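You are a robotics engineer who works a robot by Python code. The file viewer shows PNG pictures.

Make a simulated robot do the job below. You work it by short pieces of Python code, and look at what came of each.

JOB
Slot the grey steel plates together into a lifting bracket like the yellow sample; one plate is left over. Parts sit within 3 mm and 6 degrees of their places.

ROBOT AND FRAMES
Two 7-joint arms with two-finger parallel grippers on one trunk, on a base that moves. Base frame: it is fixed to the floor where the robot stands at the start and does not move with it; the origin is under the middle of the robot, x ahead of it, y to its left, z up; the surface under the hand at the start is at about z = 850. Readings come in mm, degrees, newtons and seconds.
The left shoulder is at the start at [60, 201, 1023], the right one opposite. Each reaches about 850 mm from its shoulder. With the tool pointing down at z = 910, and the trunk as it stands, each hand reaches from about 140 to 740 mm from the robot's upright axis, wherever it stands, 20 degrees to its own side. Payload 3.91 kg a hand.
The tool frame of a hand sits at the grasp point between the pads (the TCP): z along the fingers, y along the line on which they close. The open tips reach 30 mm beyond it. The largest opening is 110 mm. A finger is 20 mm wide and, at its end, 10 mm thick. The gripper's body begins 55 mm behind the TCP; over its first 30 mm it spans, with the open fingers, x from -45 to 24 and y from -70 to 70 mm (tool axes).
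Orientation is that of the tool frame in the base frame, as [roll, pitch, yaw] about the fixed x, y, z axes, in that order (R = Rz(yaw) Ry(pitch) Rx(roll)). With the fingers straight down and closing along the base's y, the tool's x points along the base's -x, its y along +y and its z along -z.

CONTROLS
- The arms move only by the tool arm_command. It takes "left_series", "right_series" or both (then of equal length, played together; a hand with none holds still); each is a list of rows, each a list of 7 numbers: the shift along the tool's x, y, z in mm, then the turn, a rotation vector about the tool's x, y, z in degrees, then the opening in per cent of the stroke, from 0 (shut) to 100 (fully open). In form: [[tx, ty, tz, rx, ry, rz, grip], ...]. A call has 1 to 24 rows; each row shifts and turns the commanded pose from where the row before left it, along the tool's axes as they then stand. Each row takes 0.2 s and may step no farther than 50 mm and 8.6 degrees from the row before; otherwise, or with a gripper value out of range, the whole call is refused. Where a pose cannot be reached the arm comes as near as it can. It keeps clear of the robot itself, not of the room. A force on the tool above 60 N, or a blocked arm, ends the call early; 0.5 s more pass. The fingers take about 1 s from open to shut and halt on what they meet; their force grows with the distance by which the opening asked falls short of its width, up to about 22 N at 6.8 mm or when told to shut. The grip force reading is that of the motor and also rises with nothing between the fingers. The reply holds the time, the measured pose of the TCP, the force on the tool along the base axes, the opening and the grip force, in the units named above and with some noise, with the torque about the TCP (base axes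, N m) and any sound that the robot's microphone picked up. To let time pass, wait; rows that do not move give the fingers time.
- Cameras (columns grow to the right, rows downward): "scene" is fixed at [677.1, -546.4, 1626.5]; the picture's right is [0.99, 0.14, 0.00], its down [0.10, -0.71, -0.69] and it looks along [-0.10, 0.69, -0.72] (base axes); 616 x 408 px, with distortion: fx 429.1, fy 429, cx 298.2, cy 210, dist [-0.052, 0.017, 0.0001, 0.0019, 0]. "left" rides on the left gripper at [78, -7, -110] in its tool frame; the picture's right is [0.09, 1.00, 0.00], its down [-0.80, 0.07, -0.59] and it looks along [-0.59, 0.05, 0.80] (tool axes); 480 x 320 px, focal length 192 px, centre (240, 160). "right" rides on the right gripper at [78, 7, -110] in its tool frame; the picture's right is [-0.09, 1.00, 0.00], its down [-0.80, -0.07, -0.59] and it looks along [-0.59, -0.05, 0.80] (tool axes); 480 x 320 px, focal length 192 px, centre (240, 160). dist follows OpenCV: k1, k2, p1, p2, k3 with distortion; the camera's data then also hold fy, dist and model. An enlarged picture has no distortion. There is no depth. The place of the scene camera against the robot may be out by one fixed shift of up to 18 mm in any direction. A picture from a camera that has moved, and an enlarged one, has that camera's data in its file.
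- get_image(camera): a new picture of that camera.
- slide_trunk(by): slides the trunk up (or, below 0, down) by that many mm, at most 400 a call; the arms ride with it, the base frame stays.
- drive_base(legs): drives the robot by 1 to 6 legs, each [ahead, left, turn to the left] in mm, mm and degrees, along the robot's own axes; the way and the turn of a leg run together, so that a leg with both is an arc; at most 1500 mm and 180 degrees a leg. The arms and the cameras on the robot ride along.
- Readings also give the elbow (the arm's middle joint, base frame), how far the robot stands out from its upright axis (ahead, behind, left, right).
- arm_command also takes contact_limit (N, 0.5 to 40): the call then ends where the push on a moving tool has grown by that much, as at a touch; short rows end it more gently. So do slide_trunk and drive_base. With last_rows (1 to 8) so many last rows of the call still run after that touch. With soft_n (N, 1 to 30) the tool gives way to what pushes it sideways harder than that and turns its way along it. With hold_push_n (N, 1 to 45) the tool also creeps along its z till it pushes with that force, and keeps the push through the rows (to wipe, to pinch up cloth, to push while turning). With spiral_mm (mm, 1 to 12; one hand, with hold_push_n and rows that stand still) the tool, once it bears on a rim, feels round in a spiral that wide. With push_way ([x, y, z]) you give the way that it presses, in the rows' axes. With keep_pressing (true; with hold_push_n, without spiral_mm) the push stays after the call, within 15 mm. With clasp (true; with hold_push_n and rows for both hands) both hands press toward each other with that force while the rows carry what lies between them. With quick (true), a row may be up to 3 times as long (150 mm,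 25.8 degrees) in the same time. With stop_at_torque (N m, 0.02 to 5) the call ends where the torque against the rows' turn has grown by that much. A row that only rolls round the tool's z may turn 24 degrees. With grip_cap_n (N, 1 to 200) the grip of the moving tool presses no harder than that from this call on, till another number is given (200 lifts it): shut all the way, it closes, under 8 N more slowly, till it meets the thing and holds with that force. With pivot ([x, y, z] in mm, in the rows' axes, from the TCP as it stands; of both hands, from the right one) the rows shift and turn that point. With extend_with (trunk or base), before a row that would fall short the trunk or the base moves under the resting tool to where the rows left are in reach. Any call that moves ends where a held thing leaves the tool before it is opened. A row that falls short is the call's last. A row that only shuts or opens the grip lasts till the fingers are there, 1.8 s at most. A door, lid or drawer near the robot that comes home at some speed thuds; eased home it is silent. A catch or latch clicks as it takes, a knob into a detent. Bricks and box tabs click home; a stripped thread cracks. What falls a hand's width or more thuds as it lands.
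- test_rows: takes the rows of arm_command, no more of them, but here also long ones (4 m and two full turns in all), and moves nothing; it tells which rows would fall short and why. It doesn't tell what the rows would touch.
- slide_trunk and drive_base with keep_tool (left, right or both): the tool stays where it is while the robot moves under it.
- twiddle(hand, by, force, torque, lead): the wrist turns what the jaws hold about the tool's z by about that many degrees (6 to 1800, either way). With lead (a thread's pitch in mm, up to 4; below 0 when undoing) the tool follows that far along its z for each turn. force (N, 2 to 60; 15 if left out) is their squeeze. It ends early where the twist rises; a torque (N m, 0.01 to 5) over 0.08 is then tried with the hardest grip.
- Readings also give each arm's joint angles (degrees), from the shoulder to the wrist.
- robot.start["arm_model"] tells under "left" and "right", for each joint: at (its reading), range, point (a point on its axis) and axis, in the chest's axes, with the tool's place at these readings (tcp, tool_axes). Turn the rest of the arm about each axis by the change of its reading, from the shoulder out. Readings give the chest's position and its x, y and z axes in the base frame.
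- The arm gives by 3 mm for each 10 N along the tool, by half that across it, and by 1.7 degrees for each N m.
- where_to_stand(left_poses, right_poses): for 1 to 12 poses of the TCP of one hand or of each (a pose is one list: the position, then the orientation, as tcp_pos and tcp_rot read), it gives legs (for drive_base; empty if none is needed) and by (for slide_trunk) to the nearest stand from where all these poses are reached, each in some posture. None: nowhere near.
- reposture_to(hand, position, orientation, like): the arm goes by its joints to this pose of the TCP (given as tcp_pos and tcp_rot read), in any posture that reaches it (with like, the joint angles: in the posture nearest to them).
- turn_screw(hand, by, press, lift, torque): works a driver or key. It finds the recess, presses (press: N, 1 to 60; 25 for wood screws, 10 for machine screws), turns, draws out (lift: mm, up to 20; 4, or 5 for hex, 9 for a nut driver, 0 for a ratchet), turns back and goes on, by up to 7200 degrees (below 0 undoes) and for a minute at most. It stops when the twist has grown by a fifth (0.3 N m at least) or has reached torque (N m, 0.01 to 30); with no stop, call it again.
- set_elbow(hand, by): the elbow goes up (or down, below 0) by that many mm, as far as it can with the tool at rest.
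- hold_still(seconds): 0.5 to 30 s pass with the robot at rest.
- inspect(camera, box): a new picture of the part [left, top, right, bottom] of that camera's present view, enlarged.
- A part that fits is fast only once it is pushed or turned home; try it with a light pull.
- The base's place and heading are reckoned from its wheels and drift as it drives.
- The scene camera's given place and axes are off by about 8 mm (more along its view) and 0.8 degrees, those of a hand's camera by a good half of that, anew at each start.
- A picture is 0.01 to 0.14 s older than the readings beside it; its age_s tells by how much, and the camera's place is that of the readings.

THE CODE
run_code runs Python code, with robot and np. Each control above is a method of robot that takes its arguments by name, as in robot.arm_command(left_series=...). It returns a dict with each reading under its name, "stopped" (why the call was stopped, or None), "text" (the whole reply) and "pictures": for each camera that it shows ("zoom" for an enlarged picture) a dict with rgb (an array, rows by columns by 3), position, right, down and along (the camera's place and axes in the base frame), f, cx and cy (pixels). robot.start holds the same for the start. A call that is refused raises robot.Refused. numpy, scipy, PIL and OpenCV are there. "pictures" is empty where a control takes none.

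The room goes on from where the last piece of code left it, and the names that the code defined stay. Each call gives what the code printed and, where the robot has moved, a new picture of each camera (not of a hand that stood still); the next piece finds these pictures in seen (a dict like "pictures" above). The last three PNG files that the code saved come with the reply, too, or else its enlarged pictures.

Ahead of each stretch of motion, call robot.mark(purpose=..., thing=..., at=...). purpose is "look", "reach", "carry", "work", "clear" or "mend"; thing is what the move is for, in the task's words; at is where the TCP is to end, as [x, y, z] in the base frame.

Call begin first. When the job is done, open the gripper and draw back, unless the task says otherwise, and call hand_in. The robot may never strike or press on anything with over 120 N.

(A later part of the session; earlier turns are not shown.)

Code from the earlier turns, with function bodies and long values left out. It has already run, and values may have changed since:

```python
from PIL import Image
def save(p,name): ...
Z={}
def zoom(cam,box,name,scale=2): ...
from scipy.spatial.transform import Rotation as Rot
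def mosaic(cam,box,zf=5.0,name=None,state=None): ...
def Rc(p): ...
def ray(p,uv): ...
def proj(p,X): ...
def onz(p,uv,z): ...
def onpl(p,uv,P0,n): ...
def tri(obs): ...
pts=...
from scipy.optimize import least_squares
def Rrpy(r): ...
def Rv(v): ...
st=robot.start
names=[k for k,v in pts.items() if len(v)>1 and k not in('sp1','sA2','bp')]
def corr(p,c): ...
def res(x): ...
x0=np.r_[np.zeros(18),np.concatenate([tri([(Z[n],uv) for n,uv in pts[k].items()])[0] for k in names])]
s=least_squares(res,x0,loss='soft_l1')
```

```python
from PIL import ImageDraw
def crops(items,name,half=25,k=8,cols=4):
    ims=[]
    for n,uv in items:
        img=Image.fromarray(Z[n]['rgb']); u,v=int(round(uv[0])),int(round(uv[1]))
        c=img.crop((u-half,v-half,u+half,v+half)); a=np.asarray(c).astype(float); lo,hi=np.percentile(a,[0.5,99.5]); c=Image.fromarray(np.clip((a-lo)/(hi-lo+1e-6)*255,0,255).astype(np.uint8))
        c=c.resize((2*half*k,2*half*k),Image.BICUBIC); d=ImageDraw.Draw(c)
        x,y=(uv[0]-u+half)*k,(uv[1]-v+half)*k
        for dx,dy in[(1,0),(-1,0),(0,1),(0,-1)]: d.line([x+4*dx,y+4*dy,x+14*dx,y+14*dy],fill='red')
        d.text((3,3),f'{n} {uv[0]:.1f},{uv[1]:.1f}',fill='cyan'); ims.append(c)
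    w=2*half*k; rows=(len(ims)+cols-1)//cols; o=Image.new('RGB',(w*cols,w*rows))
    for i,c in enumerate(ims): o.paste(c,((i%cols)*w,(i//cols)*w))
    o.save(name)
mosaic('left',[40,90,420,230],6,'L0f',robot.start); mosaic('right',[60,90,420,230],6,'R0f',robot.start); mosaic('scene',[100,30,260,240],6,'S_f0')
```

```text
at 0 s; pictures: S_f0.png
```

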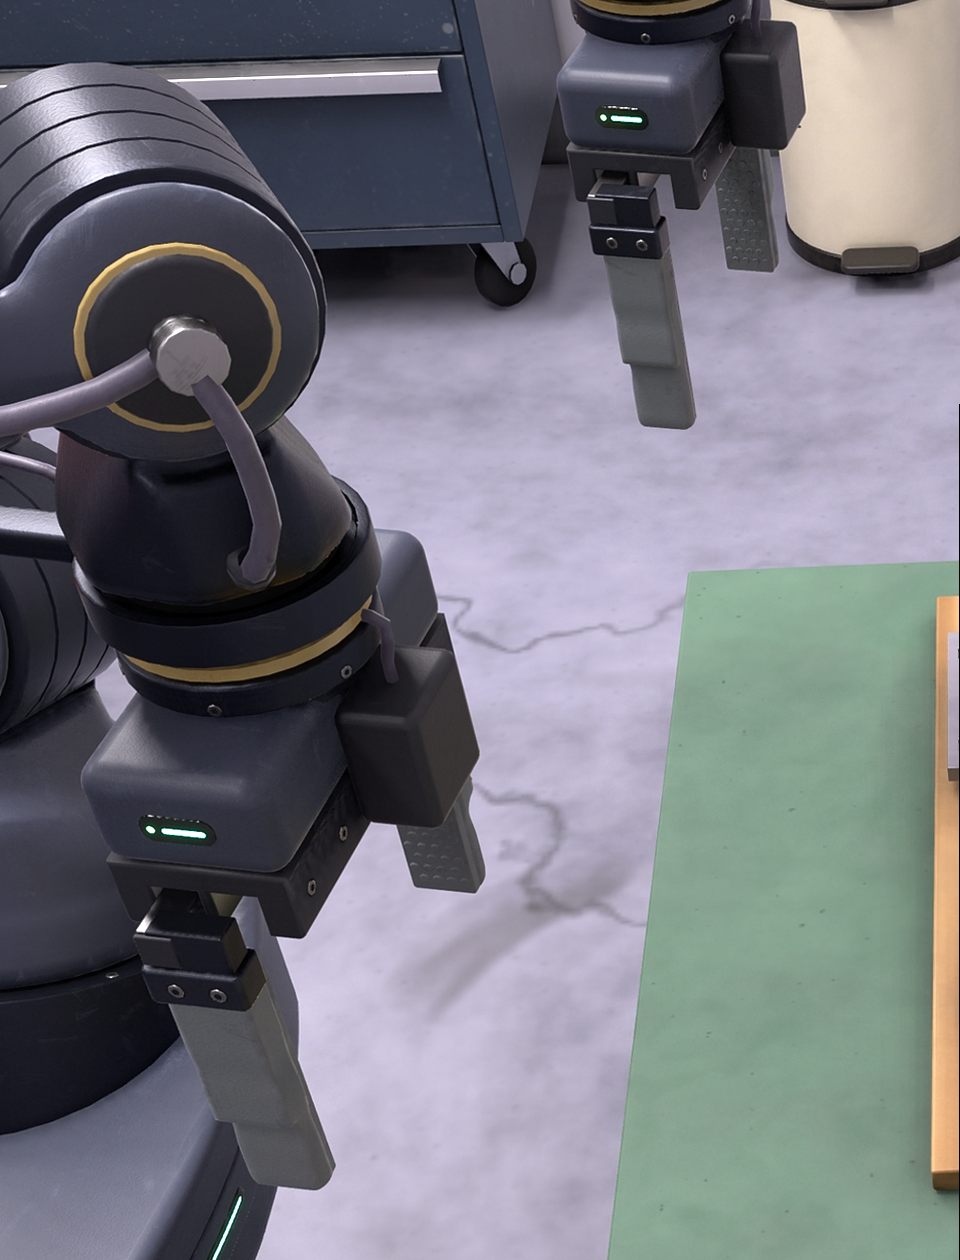

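```python
def conv(a,b,uv):
    A,B=Z[a],Z[b]; return ((uv[0]-A['cx'])/A['f']*B['f']+B['cx'],(uv[1]-A['cy'])/A['f']*B['f']+B['cy'])
itL=[('L0f',conv('L0all','L0f',uv)) for uv in [(483,327),(492,395),(929,366),(907,430),(245,565),(460,579),(945,609),(1132,621)]]
itR=[('R0f',conv('R0all','R0f',uv)) for uv in [(516,395),(535,452),(915,359),(907,420),(362,625),(506,616),(877,593),(1038,583)]]
crops(itL,'c1.png',half=40,k=4); crops(itR,'c2.png',half=40,k=4)
crops([('S_f0',(417,887)),('S_f0',(476,892)),('S_f0',(727,269)),('S_f0',(773,272))],'c3.png',half=40,k=4)
```

```text
at 0 s; pictures: c1.png, c2.png, c3.png
```

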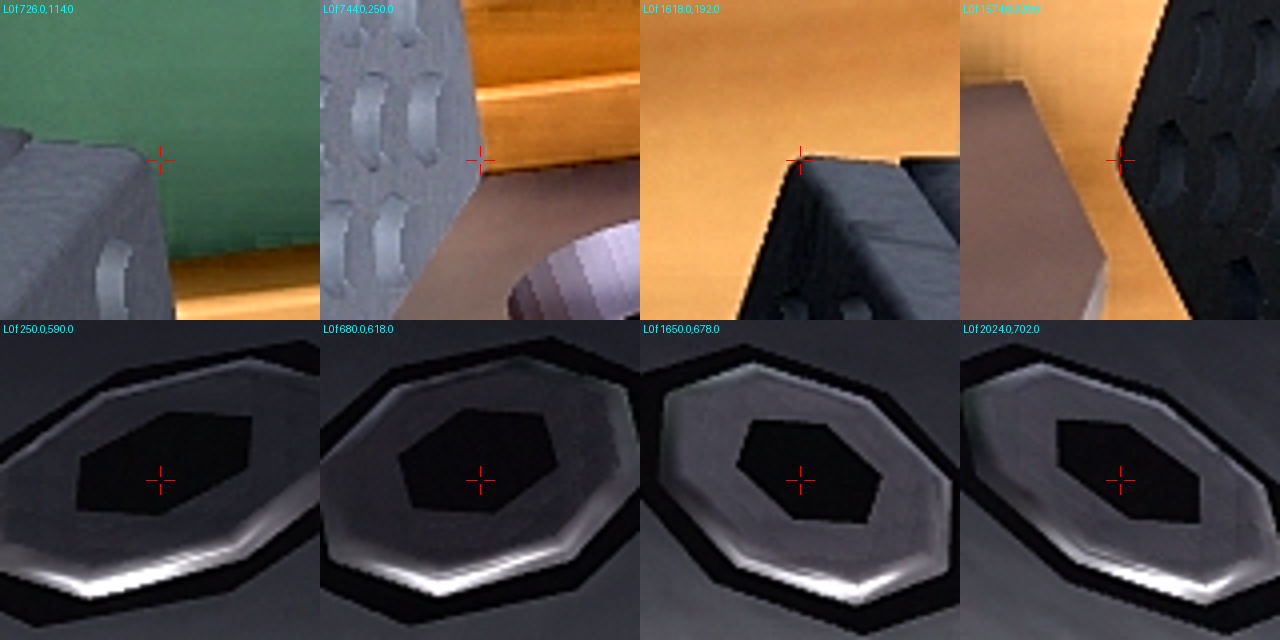

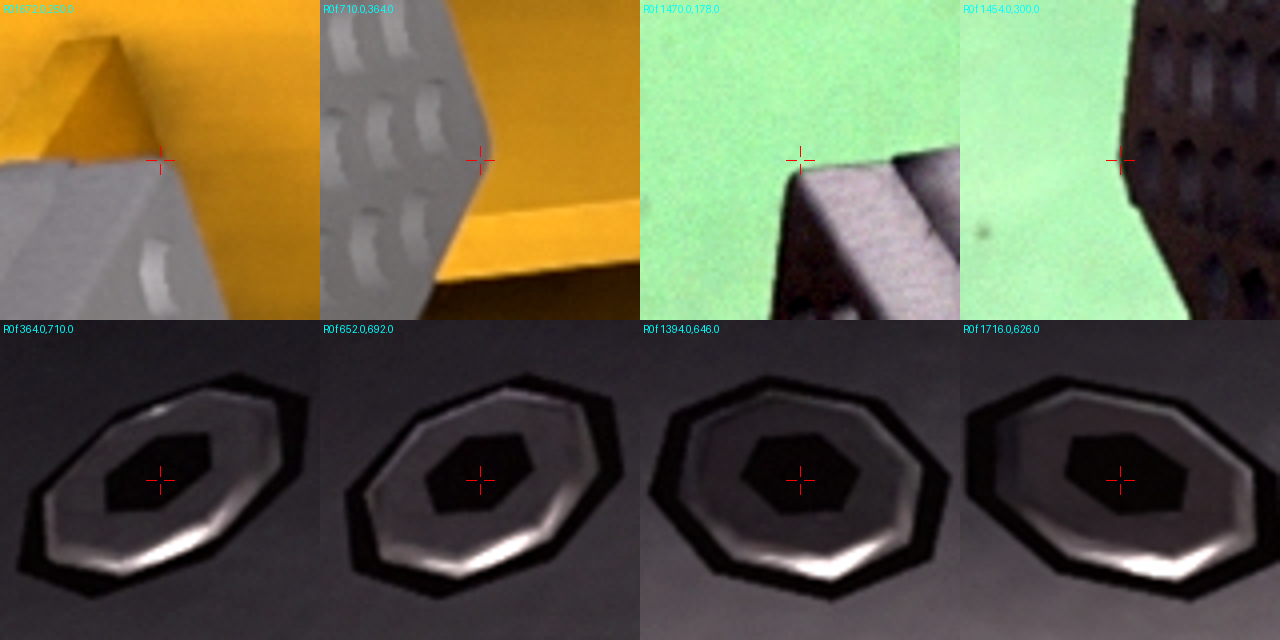

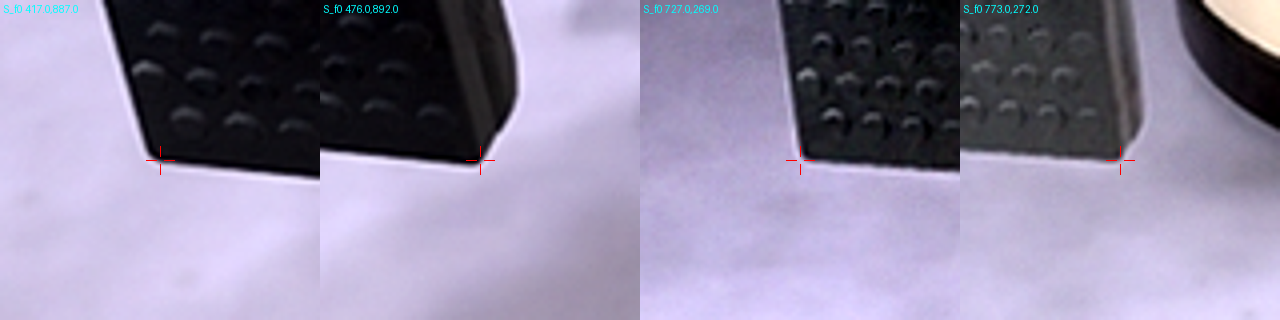

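```python
fing={'L0f':[(722.5,111.5),(745.5,252.5),(1616,190.5),(1572,320),(251,585.7),(679.5,613.2),(1652.2,675.8),(2026,699.8)],
'R0f':[(675,248.5),(714,362),(1467.5,180.5),(1453,305),(363.5,708.3),(651.8,690.3),(1394.2,644.3),(1717.5,624.2)]}
sf={'right':[(414.7,887.3),(477,893.7)],'left':[(727.3,269.3),(773.3,272.5)]}
names=[k for k in names if k!='xA2']
def res(x,show=False):
    C={'scene':x[0:6],'left':x[6:12],'right':x[12:18]}; g=x[18:24]; fs=dict(zip(C,x[24:27])); X=x[27:].reshape(-1,3); r=[]
    V={n:corr(Z[n],C[Z[n]['cam']]) for n in set(sum([list(v) for v in pts.values()],[]))|{'L0f','R0f','S_f0'}}
    for n in V: V[n]['f']=V[n]['f']*(1+fs[V[n]['cam']]/100)
    for k,XX in zip(names,X):
        for n,uv in pts[k].items(): r+=list((proj(V[n],XX)[0]-uv)/1.5)
    D=dict(zip(names,X))
    for a,b in [('c1','c2'),('c1','c3'),('c1','c4'),('b1','b3'),('y1','y2'),('y1','y3'),('sB1','sA1'),('sB1','sB2')]: r.append((D[a][2]-D[b][2])/0.3)
    T=np.array([[sx*g[0],sy*55,g[1]] for sy in(-1,1) for sx in (1,-1)]+[[g[2],y,g[3]] for y in (-g[4],-g[5],g[5],g[4])])
    for h,n in[('left','L0f'),('right','R0f')]:
        W=T@Rrpy(st[h+'_tcp_rot']).T+st[h+'_tcp_pos']
        e=(proj(V[n],W)-fing[n]).ravel(); r+=list(e/2); e2=(proj(V['S_f0'],W[2:4])-sf[h]).ravel(); r+=list(e2/2)
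        if show: print(h,e,e2)
    r+=[(g[0]-10)/0.7,(g[1]-30)/0.5]+list(x[24:27]/fsd)
    r+=list(C['scene']/[12,12,14,.6,.6,.6])+list(C['left']/[4,4,7,.4,.4,.4])+list(C['right']/[4,4,7,.4,.4,.4])
    return np.array(r)
for fsd in (0.01,1):
    x0=np.r_[np.zeros(18),10,30,24,-65,55,30,0,0,0,np.concatenate([tri([(Z[n],uv) for n,uv in pts[k].items()])[0] for k in names])]
    s=least_squares(res,x0); s=least_squares(res,s.x,loss='soft_l1'); print(s.x[:18].reshape(3,6),s.x[18:27],s.cost); res(s.x,True)
    if fsd<.1:
        s0=s
        for k,X in zip(names,s.x[27:].reshape(-1,3)): print(k,X)
```

```text
[[ -1.2   15.82 -10.92  -0.04  -0.58  -0.32]
 [  2.63   5.62  13.93   0.01   0.16  -0.26]
 [  1.94   0.48  -6.76   0.02  -0.48   0.31]] [  9.67  30.03  24.37 -64.14  44.2   24.25  -0.    -0.    -0.  ] 27.127244097466807
left [ 2.28  0.2   1.77  1.3  -0.83 -0.36 -0.55  0.95  0.05 -0.08 -0.6  -0.08 -0.42 -0.17  0.47 -0.1 ] [-0.58 -2.48 -0.92 -2.2 ]
right [-0.35 -0.09 -0.37  0.02 -1.27  0.01 -0.62 -1.8  -0.01  0.36  0.85  0.3   0.45 -0.07 -0.5  -0.11] [-0.44 -0.53 -1.15 -0.47]
c1 [429.58 324.04 876.92]
c2 [483.65 335.87 876.95]
c3 [407.76 424.29 876.9 ]
c4 [462.17 436.14 876.92]
b1 [472.01  95.43 859.69]
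b3 [390.28 474.84 859.78]
sB1 [551.65 160.13 910.45]
sB2 [531.91 253.52 910.41]
sA1 [565.29 357.   910.47]
xA1 [511.64 343.52 931.31]
lug1 [484.94 182.15 919.35]
lug2 [480.38 206.11 918.75]
y1 [ 453.81 -118.6   857.66]
y2 [ 612.96 -113.82  857.74]
y3 [ 460.17 -318.41  857.64]
yc1 [ 561.33 -162.02  936.39]
t1 [254.08 493.87 848.48]
[[ -0.61  17.62 -10.11   0.07  -0.65  -0.2 ]
 [  2.48   5.59  15.55   0.02   0.21  -0.26]
 [  2.18   0.42  -5.05   0.01  -0.56   0.3 ]] [  9.64  30.02  23.58 -63.1   44.38  24.35  -0.01  -0.96  -0.9 ] 23.48414792492943
left [ 1.27 -0.07  1.07  1.14 -0.25 -0.19 -0.28  1.   -0.26  0.19 -0.25  0.09 -0.06 -0.32  0.03 -0.42] [-0.19 -0.81 -0.66 -0.67]
right [-0.71  0.06 -0.45 -0.   -0.36 -0.1   0.1  -1.87  0.13 -0.07  0.41  0.08  0.15  0.16 -0.2   0.28] [ 0.36 -0.03 -0.51 -0.14]
at 0 s; pictures: none, as the robot has not moved
```

```python
C0={'scene':s0.x[0:6],'left':s0.x[6:12],'right':s0.x[12:18]}
V={n:corr(Z[n],C0[Z[n]['cam']]) for n in Z if 'cam' in Z[n]}
D=dict(zip(names,s0.x[27:].reshape(-1,3)))
a=np.radians(12.15); ex=np.array([np.cos(a),np.sin(a),0]); ey=np.array([-np.sin(a),np.cos(a),0]); O=np.r_[D['b1'][:2],0]
def rk(X): return np.array([(X-O)@ex,(X-O)@ey,X[2]])
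for k in D: print(k,rk(D[k]))
def outl(n,w,uvs): 
    print(n,w); print(np.array([rk(onpl(V[n],uv,O+w*ex,ex))[1:] for uv in uvs]).T)
outl('L0',91,[(693,368),(692,415),(750,477),(773,475),(774,430),(793,428),(799,472),(835,469),(840,484),(880,481),(879,464),(927,461),(931,475),(974,471),(972,457),(1009,453),(996,408),(1017,406),(1034,450),(1061,448),(1090,373),(1070,331),(880,403),(900,401)])
outl('L0',91.5,[(206,462),(218,492),(484,467),(528,433),(536,385),(266,447),(284,445),(452,430),(469,428)])
outl('R0',91.5,[(172,481),(205,527),(265,545),(559,477),(558,439),(503,401),(261,500),(278,496),(467,451),(483,447)])
outl('L0',146,[(738,483),(737,527),(770,560),(1033,537),(1053,501),(792,515),(809,513),(974,498),(992,497)])
outl('R0',146,[(510,510),(561,548),(575,627),(552,632),(503,592),(485,597),(525,638),(360,604),(379,600),(372,688),(409,680),(459,668),(500,659)])
outl('R0',201,[(593,603),(638,644),(815,703),(869,693),(793,630),(813,626),(898,686),(549,652),(549,690)])
outl('S_rack',201,[(509,153),(505,131),(483,8),(509,285),(509,315),(562,512),(525,307),(562,571),(559,617)])
print('base',np.array([onz(V['S_base'],uv,857.7) for uv in [(62,147),(470,62),(720,539),(252,653),(288,168),(306,165),(328,212),(309,216),(418,458),(439,454),(464,510),(443,515)]]))
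print('sample',np.array([onz(V['S_samp'],uv,936.4) for uv in [(220,408),(418,431),(476,99),(253,340),(307,346),(301,377),(247,371),(358,353),(411,359),(406,390),(352,383),(402,136),(453,141),(450,165),(398,160)]]))
```

```text
c1 [  6.64 232.42 876.92]
c2 [ 61.99 232.61 876.95]
c3 [  6.41 335.02 876.9 ]
c4 [ 62.09 335.15 876.92]
b1 [  0.     0.   859.69]
b3 [ -0.04 388.12 859.78]
sB1 [ 91.48  46.5  910.45]
sB2 [ 91.83 141.94 910.41]
sA1 [146.25 236.08 910.47]
xA1 [ 90.96 234.2  931.31]
lug1 [ 30.89  82.06 919.35]
lug2 [ 31.48 106.44 918.75]
y1 [ -62.83 -205.41  857.66]
y2 [  93.75 -234.23  857.74]
y3 [ -98.67 -402.08  857.64]
yc1 [  33.14 -270.48  936.39]
t1 [-129.19  435.39  848.48]
L0 91
[[214.03 214.27 234.05 241.55 242.83 249.35 250.03 261.68 262.63 275.26 275.92 291.22 291.41 304.89 305.54 317.32 318.07 325.07 325.29 333.74 353.24 353.3
  280.1  287.01]
 [861.2  892.25 931.07 931.16 906.17 906.08 930.87 931.08 939.09 939.46 930.64 931.44 938.83 938.84 931.56 931.3  905.9  905.93 930.96 931.25 890.53 862.03
  896.23 896.21]]
L0 91.5
[[ 34.91  46.54 142.12 155.13 153.91  55.69  62.51 126.06 132.34]
 [890.96 910.31 910.71 892.68 861.17 885.05 884.91 885.98 885.77]]
R0 91.5
[[ 34.43  33.15  46.22 141.63 153.79 153.28  56.46  62.45 127.17 132.54]
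 [861.62 893.43 910.73 910.75 890.98 862.15 885.71 885.74 885.75 885.65]]
L0 146
[[224.95 224.22 236.17 331.61 343.12 245.52 252.08 314.87 321.57]
 [863.06 890.25 910.66 910.89 891.9  886.12 885.85 885.94 886.32]]
R0 146
[[163.49 164.86 144.03 136.55 135.1  128.61 127.68  90.34  97.15  72.22  84.69 101.65 115.17]
 [862.96 889.97 930.07 930.15 905.97 906.52 930.31 896.12 896.21 938.66 938.5  937.75 937.52]]
R0 201
[[198.81 197.9  226.16 243.03 245.43 252.12 252.54 169.08 157.19]
 [870.44 896.69 940.19 940.34 905.29 905.31 939.74 891.46 910.45]]
S_rack 201
[[230.27 246.24 340.2  205.92 200.25  31.48 157.12  20.27  17.62]
 [937.51 937.74 939.98 882.59 869.8  910.09 910.42 888.13 864.17]]
base [[ 672.7    -3.48  857.7 ]
 [ 820.16   57.94  857.7 ]
 [ 896.28 -126.4   857.7 ]
 [ 748.85 -187.52  857.7 ]
 [ 754.31   -0.68  857.7 ]
 [ 760.7     1.61  857.7 ]
 [ 768.97  -17.77  857.7 ]
 [ 762.33  -20.49  857.7 ]
 [ 800.28 -111.5   857.7 ]
 [ 807.14 -108.99  857.7 ]
 [ 814.98 -128.27  857.7 ]
 [ 808.21 -131.08  857.7 ]]
sample [[ 510.39 -268.48  936.4 ]
 [ 566.29 -266.78  936.4 ]
 [ 561.59 -161.63  936.4 ]
 [ 514.34 -247.57  936.4 ]
 [ 529.92 -247.05  936.4 ]
 [ 530.48 -256.29  936.4 ]
 [ 515.04 -256.82  936.4 ]
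 [ 544.69 -246.95  936.4 ]
 [ 559.88 -246.48  936.4 ]
 [ 560.45 -255.65  936.4 ]
 [ 545.05 -255.89  936.4 ]
 [ 542.04 -177.41  936.4 ]
 [ 557.58 -176.8   936.4 ]
 [ 558.33 -184.85  936.4 ]
 [ 542.61 -185.51  936.4 ]]
at 0 s; pictures: none, as the robot has not moved
```

```python
print('sample side plate',np.array([onz(V['S_samp'],uv,z) for uv,z in [((447,434),927.7),((500,132),927.7),((445,502),907.7),((449,550),877.7),((181,404),927.7),((258,107),927.7),((193,519),877.7)]]))
for z in (200,250,300,350,400):
    print(z,np.array([onz(V['S_all'],uv,z)[:2] for uv in [(122,915),(212,930),(273,810),(305,727),(440,739),(484,760),(95,975),(103,1015),(455,1000),(435,1018)]]).round(0).tolist())
    print('  R',np.array([onz(V['R0all'],uv,z)[:2] for uv in [(648,4),(690,20),(760,15),(830,3)]]).round(0).tolist())
print('edge',np.array([onz(V['R0all'],uv,850) for uv in [(260,390),(800,205),(1380,5)]]),np.array([onz(V['S_all'],uv,850) for uv in [(538,313),(455,1018),(1002,294),(1298,1018)]]))
mosaic('right',[90,0,480,130],4,'R0top',st); mosaic('left',[30,0,330,70],4,'L0top',st); mosaic('scene',[20,250,220,408],5,'S_rb')
```

```text
sample side plate [[ 573.07 -262.64  927.7 ]
 [ 569.62 -166.71  927.7 ]
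 [ 573.53 -273.5   907.7 ]
 [ 573.17 -274.96  877.7 ]
 [ 497.07 -265.22  927.7 ]
 [ 494.3  -169.21  927.7 ]
 [ 497.16 -277.2   877.7 ]]
200 [[-264.0, -68.0], [-132.0, -70.0], [-131.0, 112.0], [-146.0, 255.0], [70.0, 265.0], [149.0, 239.0], [-254.0, -149.0], [-215.0, -194.0], [225.0, -109.0], [207.0, -134.0]]
  R [[221.0, -172.0], [244.0, -115.0], [248.0, -15.0], [244.0, 84.0]]
250 [[-231.0, -86.0], [-103.0, -87.0], [-103.0, 88.0], [-118.0, 226.0], [91.0, 236.0], [168.0, 211.0], [-222.0, -164.0], [-184.0, -207.0], [241.0, -125.0], [224.0, -150.0]]
  R [[224.0, -167.0], [246.0, -113.0], [250.0, -18.0], [247.0, 76.0]]
300 [[-198.0, -103.0], [-75.0, -104.0], [-74.0, 64.0], [-89.0, 197.0], [113.0, 207.0], [186.0, 183.0], [-189.0, -178.0], [-153.0, -220.0], [257.0, -141.0], [240.0, -165.0]]
  R [[227.0, -162.0], [248.0, -111.0], [252.0, -21.0], [249.0, 69.0]]
350 [[-164.0, -121.0], [-46.0, -122.0], [-46.0, 41.0], [-60.0, 168.0], [134.0, 177.0], [205.0, 154.0], [-156.0, -193.0], [-121.0, -233.0], [273.0, -157.0], [257.0, -180.0]]
  R [[230.0, -158.0], [250.0, -109.0], [254.0, -23.0], [251.0, 61.0]]
400 [[-131.0, -138.0], [-18.0, -139.0], [-17.0, 17.0], [-31.0, 139.0], [155.0, 148.0], [223.0, 126.0], [-123.0, -207.0], [-90.0, -246.0], [289.0, -173.0], [273.0, -195.0]]
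  R [[233.0, -153.0], [252.0, -107.0], [256.0, -26.0], [253.0, 54.0]]
edge [[ 462.26 -451.68  850.  ]
 [ 369.89  -30.78  850.  ]
 [ 300.95  280.47  850.  ]] [[ 255.68  492.44  850.  ]
 [ 436.07 -329.13  850.  ]
 [ 823.39  617.39  850.  ]
 [1013.94 -242.06  850.  ]]
at 0 s; pictures: R0top.png, L0top.png, S_rb.png
```

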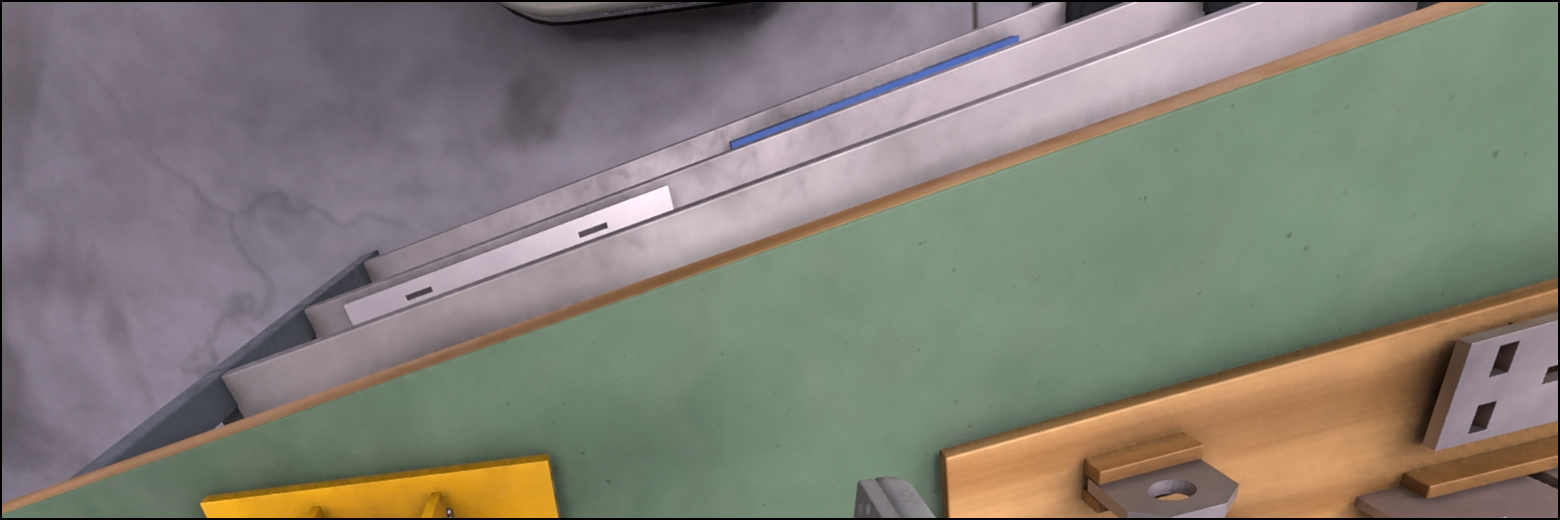

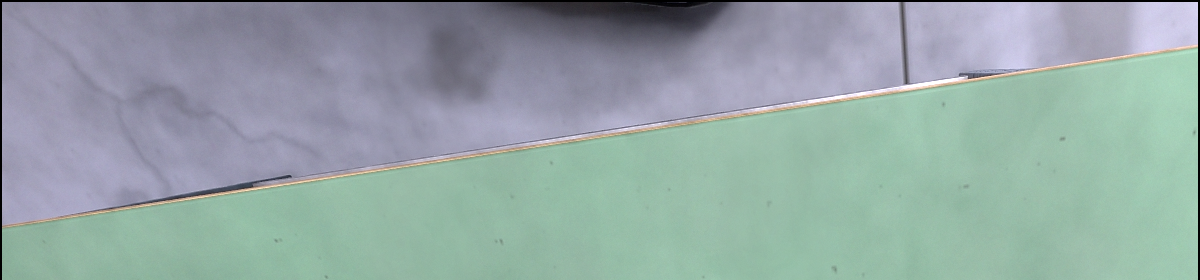

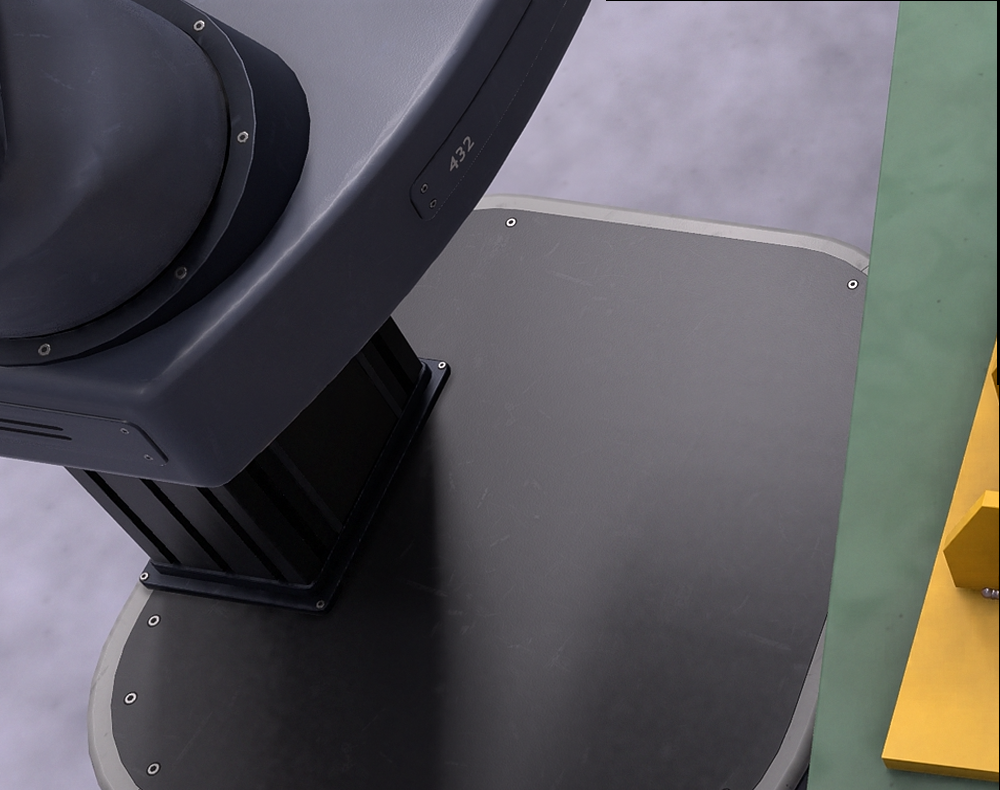

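```python
AM=st['arm_model']['right']
def fk(q):
    R=np.eye(3); t=np.zeros(3); P=[]
    for i in range(7):
        p=np.array(AM['point'][i]); ax=np.array(AM['axis'][i]); ax=ax/np.linalg.norm(ax); P.append(R@p+t)
        Ri=Rv(ax*(q[i]-AM['at'][i])); t=t+R@(p-Ri@p); R=R@Ri
    return R@np.array(AM['tcp'])+t, R@np.array(AM['tool_axes']).T, P
def Rz(a): return Rv([0,0,a])
def Rdown(camdir): # tool x (camera side) points to heading camdir
    a=np.radians(camdir); x=np.array([np.cos(a),np.sin(a),0]); z=np.array([0,0,-1.]); return np.c_[x,np.cross(z,x),z]
rng=np.array(AM['range'])
def ik(p,R,q0):
    def f(q):
        pp,RR,_=fk(q); return np.r_[pp-p,np.degrees(Rot.from_matrix(RR.T@R).as_rotvec())*5,(q-q0)*0.01]
    s=least_squares(f,np.clip(q0,rng[:,0]+1,rng[:,1]-1),bounds=(rng[:,0],rng[:,1])); return s.x,np.linalg.norm(s.fun[:6])
def RK(w,u,z): return O+w*ex+u*ey+[0,0,z]
poses=[(RK(204,284,1000),102),(RK(204,284,940),102),([784,-65,930],112.5),(RK(94,284,930),102),([771,-32,1000],202.5),([820,-50,980],112.5),(RK(34,284,900),102),(RK(34,94,920),102)]
for hd,bx,by,dz in [(57,0,0,0),(70,15,-20,0),(70,15,-20,100)]:
    print(hd,bx,by,dz); q=np.array(AM['at'])
    for p,cd in poses:
        pc=Rz(-hd)@(np.array(p)-[bx,by,1023+dz]); q,e=ik(pc,Rz(-hd)@Rdown(cd),q); print('  ',np.round(p),q.round(0),round(e,1))
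pl=[list(map(float,p))+list(Rot.from_matrix(Rdown(cd)).as_euler('xyz',degrees=True)) for p,cd in poses]
print(robot.where_to_stand(right_poses=pl)['text']); print(robot.where_to_stand(left_poses=pl)['text'])
for z in (800,830,860): print(z,np.array([onz(V['S_all'],uv,z)[:2] for uv in [(135,838),(135,420),(250,715),(335,560),(0,810),(165,868),(362,580)]]).round(0).tolist())
```

```text
57 0 0 0
   [ 612.  416. 1000.] [  2.  71.   1.   2. -22. 105. 128.] 3.9
   [612. 416. 940.] [  4.  68.   1.  20. -21.  91. 131.] 0.0
   [784 -65 930] [ 55.  39.   3.  48. -14.  76.  73.] 0.0
   [504. 393. 930.] [ -4.  49.  -1.  62. -20.  71. 145.] 0.0
   [ 771  -32 1000] [ 54.  35.  13.  46. -22.  85. -11.] 0.0
   [820 -50 980] [ 52.  49.   4.  21. -16.  94.  72.] 0.0
   [445. 380. 900.] [ -7.  46.  -0.  77. -23.  62. 154.] 0.0
   [485. 194. 920.] [  5.  21.  -5. 105. -23.  52. 140.] 0.0
70 15 -20 0
   [ 612.  416. 1000.] [  9.  51. -16.  35.  -7.  89. 129.] 0.0
   [612. 416. 940.] [ 10.  52. -16.  43.  -7.  80. 130.] 0.0
   [784 -65 930] [ 62.  33. -16.  57.   3.  72.  63.] 0.0
   [504. 393. 930.] [ -4.  40. -21.  73.  -7.  64. 139.] 0.0
   [ 771  -32 1000] [ 60.  27. -10.  55.  -3.  80. -21.] 0.0
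   [820 -50 980] [ 61.  39. -22.  37.   8.  86.  63.] 0.0
   [445. 380. 900.] [-15.  40. -30.  86.  -1.  55. 141.] 0.0
   [485. 194. 920.] [-11.  15. -38. 113. -12.  48. 130.] 0.0
70 15 -20 100
   [ 612.  416. 1000.] [  9.  55. -20.  46.  -2.  74. 128.] 0.0
   [612. 416. 940.] [ 11.  59. -20.  48.  -2.  67. 128.] 0.0
   [784 -65 930] [ 65.  41. -15.  61.   5.  59.  62.] 0.0
   [504. 393. 930.] [ -4.  51. -27.  77.   1.  51. 134.] 0.0
   [ 771  -32 1000] [ 62.  33. -10.  64.  -2.  65. -21.] 0.0
   [820 -50 980] [ 60.  44. -23.  46.  11.  72.  61.] 0.0
   [445. 380. 900.] [-16.  54. -38.  88.  15.  43. 129.] 0.0
   [485. 194. 920.] [ -7.  33. -43. 116.   8.  29. 112.] 0.0
legs: [[75.0, -75.0, 0.0], [0.0, 0.0, 90.0]]
by: 100.0
legs: [[75.0, -75.0, 0.0], [0.0, 0.0, -60.0]]
by: 100.0
800 [[108.0, -215.0], [-181.0, 282.0], [146.0, -86.0], [144.0, 106.0], [-20.0, -208.0], [147.0, -236.0], [183.0, 84.0]]
830 [[129.0, -228.0], [-150.0, 251.0], [165.0, -104.0], [164.0, 81.0], [6.0, -221.0], [166.0, -248.0], [201.0, 60.0]]
860 [[150.0, -240.0], [-119.0, 220.0], [185.0, -121.0], [183.0, 57.0], [31.0, -234.0], [185.0, -260.0], [219.0, 36.0]]
at 0 s; pictures: scene
```

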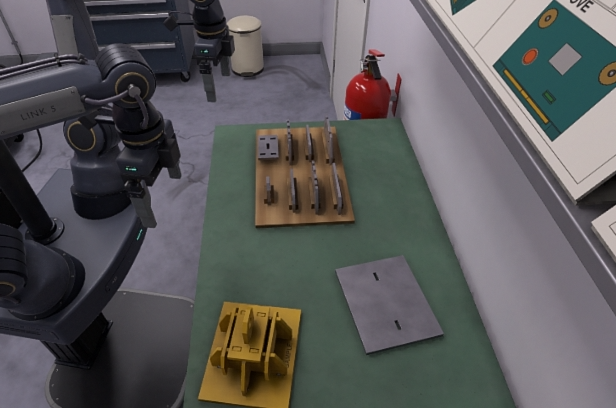

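```python
robot.mark(purpose='reach',thing='grey spine plate in the rack',at=[180,292,1136])
r=robot.drive_base(legs=[[-17,-58,78]]); print(r['text']); last=r
```

```text
clock: 3.7
left_tcp_pos: [-218.2, 358.6, 1123.7]
left_tcp_rot: [-179.9, 0.0, -101.8]
left_contact_force: [1.0, -0.2, 0.6]
left_ft_torque: [-0.01, 0.01, 0.0]
left_finger_gap: 109.8
left_gripper_force: 0.2
left_joint angles: [1.4, -3.6, 0.9, 95.7, -20.0, 87.9, 0.2]
left_elbow: [-282.0, 50.1, 1337.5]
right_tcp_pos: [176.0, 292.2, 1135.8]
right_tcp_rot: [-179.8, -0.1, -101.8]
right_contact_force: [0.3, 0.4, -0.1]
right_ft_torque: [-0.01, -0.04, 0.02]
right_finger_gap: 109.9
right_gripper_force: 0.1
right_joint angles: [-29.3, 12.8, 7.7, 90.6, -17.6, 89.3, 39.2]
right_elbow: [322.1, 14.4, 1344.3]
trunk travel left (down, up): [-467.0, 123.0]
robot x, y, heading: [21.0, -51.7, 78.4]
stands out: [421.0, 287.0, 386.0, 354.0]
chest position: [19.6, -49.6, 1023.2]
chest axes: [[0.2032, 0.9791, -0.001], [-0.9791, 0.2032, -0.0006], [-0.0004, 0.0011, 1.0]]
at 4 s; pictures: scene, right, left
```

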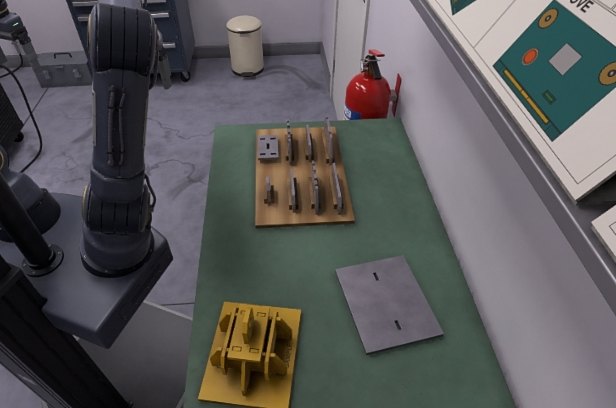

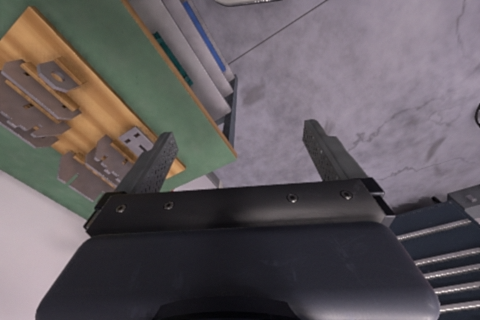

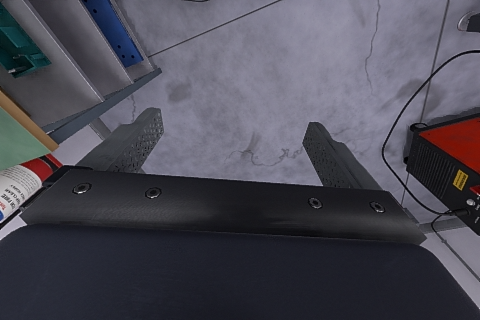

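```python
g=robot.get_image(camera='right'); print(g.keys()); 
for p in (g['pictures']['right'],seen['right']):
    Rt=Rrpy(last['right_tcp_rot']); print(p['position'],Rt.T@(p['position']-last['right_tcp_pos']), Rot.from_matrix(Rt.T@Rc(p)).as_euler('xyz',degrees=True))
mosaic('right',[0,0,250,210],5,'R1',last)
from scipy.interpolate import PchipInterpolator
def pose(r): return np.array(r['right_tcp_pos'],float),Rrpy(r['right_tcp_rot'])
def to_rows(p0,R0,PR,grips):
    rows=[]
    for (p,R),g in zip(PR,grips):
        rows.append([float(v) for v in np.r_[R0.T@(p-p0),np.degrees(Rot.from_matrix(R0.T@R).as_rotvec()),g]]); p0,R0=p,R
    return rows
def camdir(R): return np.degrees(np.arctan2(R[1,0],R[0,0]))%360
def ease(n,a=0.25):
    t=(np.arange(n)+.5)/n; v=np.minimum(1,np.minimum(t,1-t)/a); return np.cumsum(v)/v.sum()
def bez(P,n=400):
    P=np.array(P,float); t=np.linspace(0,1,n)[:,None,None]; Q=np.broadcast_to(P,(n,)+P.shape)
    while Q.shape[1]>1: Q=Q[:,:-1]*(1-t)+Q[:,1:]*t
    return Q[:,0]
def along(C,s):
    L=np.r_[0,np.cumsum(np.linalg.norm(np.diff(C,axis=0),axis=1))]; return np.c_[tuple(np.interp(s*L[-1],L,C[:,k]) for k in range(3))]
def slerp(R0,R1,s):
    v=Rot.from_matrix(R0.T@R1).as_rotvec(); return [R0@Rot.from_rotvec(v*x).as_matrix() for x in s]
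p0,R0=pose(last); p1=RK(204,281,1005); R1=Rdown(102.15)
n=22; s=ease(n,0.14); P=along(bez([p0,p0+[200,40,0],p1+[0,0,90],p1]),s)
rows=to_rows(p0,R0,list(zip(P,slerp(R0,R1,s))),np.interp(s,[0,1],[100,30]))
print(np.array(rows).round(1)); print(robot.test_rows(right_series=rows)['text'])
```

```text
dict_keys(['stopped', 'text', 'taken', 'pictures'])
[ 155.1  217.3 1246.3] [  77.78    4.76 -110.38] [-36.35   0.17  94.91]
[ 155.1  217.3 1246.3] [  77.78    4.76 -110.38] [-36.35   0.17  94.91]
[[ -1.7  -3.9   0.   -0.    0.    1.3  99.4]
 [ -5.4 -11.6   0.1  -0.    0.    4.   97.6]
 [-10.4 -18.6   0.4  -0.    0.    6.7  94.6]
 [-15.6 -21.1   0.9  -0.    0.    8.2  90.9]
 [-18.6 -18.4   1.3  -0.    0.    8.2  87.2]
 [-21.2 -15.3   1.7  -0.    0.    8.2  83.5]
 [-23.3 -11.9   2.2  -0.    0.    8.2  79.8]
 [-24.8  -8.3   2.6  -0.    0.    8.2  76.1]
 [-25.7  -4.4   3.1  -0.    0.    8.2  72.4]
 [-26.   -0.5   3.6  -0.    0.    8.2  68.7]
 [-25.7   3.4   4.2  -0.    0.    8.2  65. ]
 [-24.8   7.1   4.9  -0.    0.    8.2  61.3]
 [-23.3  10.7   5.6  -0.    0.    8.2  57.6]
 [-21.3  13.9   6.5  -0.    0.    8.2  53.9]
 [-18.7  16.7   7.6  -0.    0.    8.2  50.2]
 [-15.8  18.9   9.   -0.    0.    8.2  46.5]
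 [-12.4  20.4  10.9  -0.    0.    8.2  42.8]
 [ -8.7  20.7  13.6  -0.    0.    8.2  39.1]
 [ -4.7  18.8  17.5  -0.    0.    8.2  35.4]
 [ -1.1  10.8  18.2  -0.    0.    6.7  32.4]
 [  0.1   2.8  12.4  -0.    0.    4.   30.6]
 [  0.    0.2   4.3  -0.    0.    1.3  30. ]]
every row is in reach
at 4 s; pictures: scene, R1.png
```

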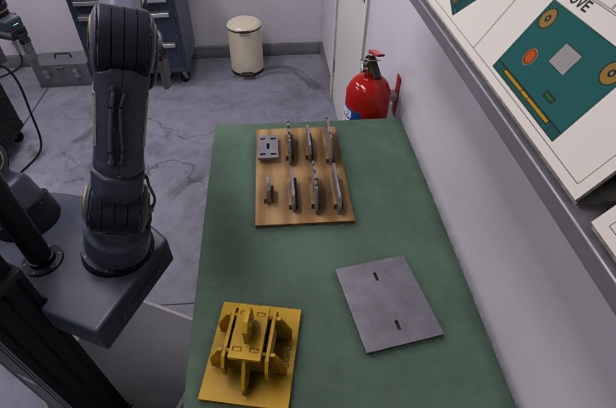

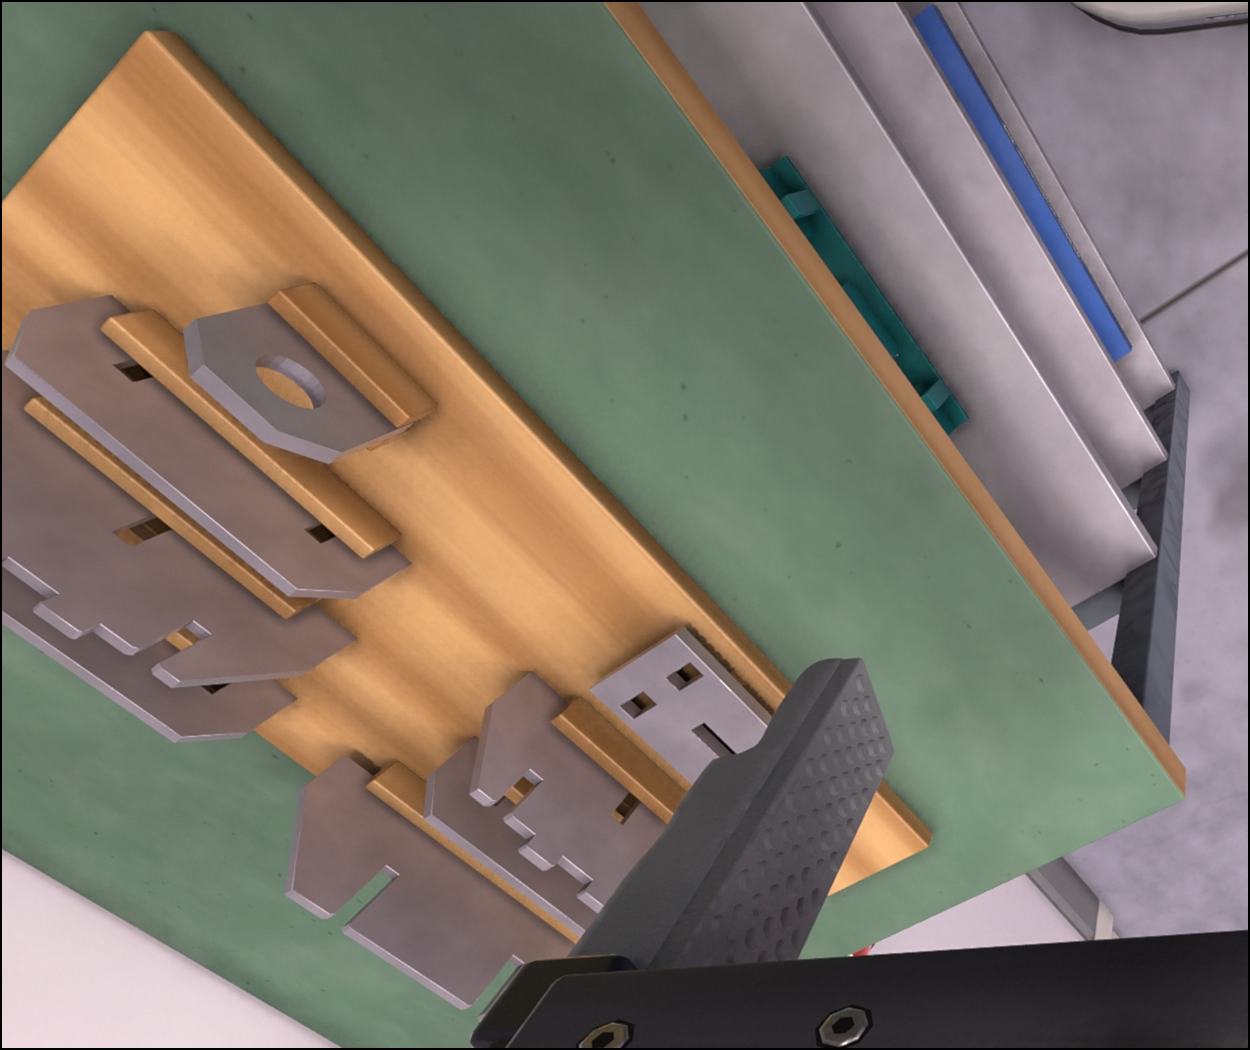

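```python
CMD={'p':p0.copy(),'R':Rdown(258.3)}
LOG=[]
def short(r):
    p,R=pose(r); print('t',r['clock'],'tcp',p,'rot',r['right_tcp_rot'],'cmd',CMD['p'],round(camdir(CMD['R']),2),'F',r['right_contact_force'],'T',r['right_ft_torque'],'gap',r['right_finger_gap'],'gf',r['right_gripper_force'],'stopped',r['stopped'])
def go(P,Rs,grips,**kw):
    global last
    if np.isscalar(grips): grips=[grips]*len(P)
    rows=to_rows(CMD['p'],CMD['R'],list(zip(P,Rs)),grips)
    r=robot.arm_command(right_series=rows,**kw); last=r
    CMD['p']=np.array(P[-1],float); CMD['R']=Rs[-1]; CMD['g']=grips[-1]
    LOG.append((dict(CMD),{k:v for k,v in r.items() if k!='pictures'})); short(r); return r
p1=RK(204,284,1005)
P=along(bez([p0,p0+[200,40,0],p1+[0,0,90],p1]),s)
robot.mark(purpose='reach',thing='grey spine plate in the rack',at=[float(v) for v in p1])
r=go(P,slerp(CMD['R'],R1,s),np.interp(s,[0,1],[100,30])); print(r['text'])
def snap(name,box=[100,0,380,215],zf=5):
    m=mosaic('right',box,zf,name,{k:v for k,v in last.items() if k!='pictures'}); m['cmd']=dict(CMD)
    Rt=Rrpy(last['right_tcp_rot']); print(Rt.T@(m['position']-last['right_tcp_pos']), Rot.from_matrix(Rt.T@Rc(m)).as_euler('xyz',degrees=True))
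    return m
snap('R2',[100,0,420,215],5); mosaic('scene',[270,30,390,190],6,'S2',last)
```

```text
t 8.9 tcp [ 613.8  415.7 1005.3] rot [-179.9, 0.2, 102.4] cmd [ 611.66  416.   1005.  ] 102.15 F [-0.4, 0.1, -0.4] T [0.01, 0.01, 0.0] gap 33.3 gf 0.1 stopped None
clock: 8.9
left_tcp_pos: [-215.9, 358.1, 1123.2]
left_tcp_rot: [180.0, 0.0, -101.9]
left_contact_force: [0.5, 1.0, -0.2]
left_ft_torque: [0.03, 0.0, -0.03]
left_finger_gap: 109.8
left_gripper_force: 0.1
left_joint angles: [1.4, -3.8, 0.9, 95.8, -20.0, 87.9, 0.2]
left_elbow: [-282.0, 50.1, 1337.5]
right_tcp_pos: [613.8, 415.7, 1005.3]
right_tcp_rot: [-179.9, 0.2, 102.4]
right_contact_force: [-0.4, 0.1, -0.4]
right_ft_torque: [0.01, 0.01, 0.0]
right_finger_gap: 33.3
right_gripper_force: 0.1
right_joint angles: [12.8, 48.0, -26.8, 35.9, 2.2, 89.3, 126.4]
right_elbow: [406.4, 179.1, 1217.2]
right joints allow a turn about the tool's z of: [50.0, -310.0]
trunk travel left (down, up): [-467.0, 123.0]
robot x, y, heading: [21.0, -51.7, 78.3]
stands out: [678.0, 287.0, 385.0, 546.0]
chest position: [21.6, -48.4, 1022.6]
chest axes: [[0.204, 0.979, -0.0018], [-0.979, 0.204, 0.0003], [0.0007, 0.0017, 1.0]]
[  77.66    6.73 -108.68] [-36.56  -0.21  95.2 ]
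at 9 s; pictures: scene, right, R2.png, S2.png
```

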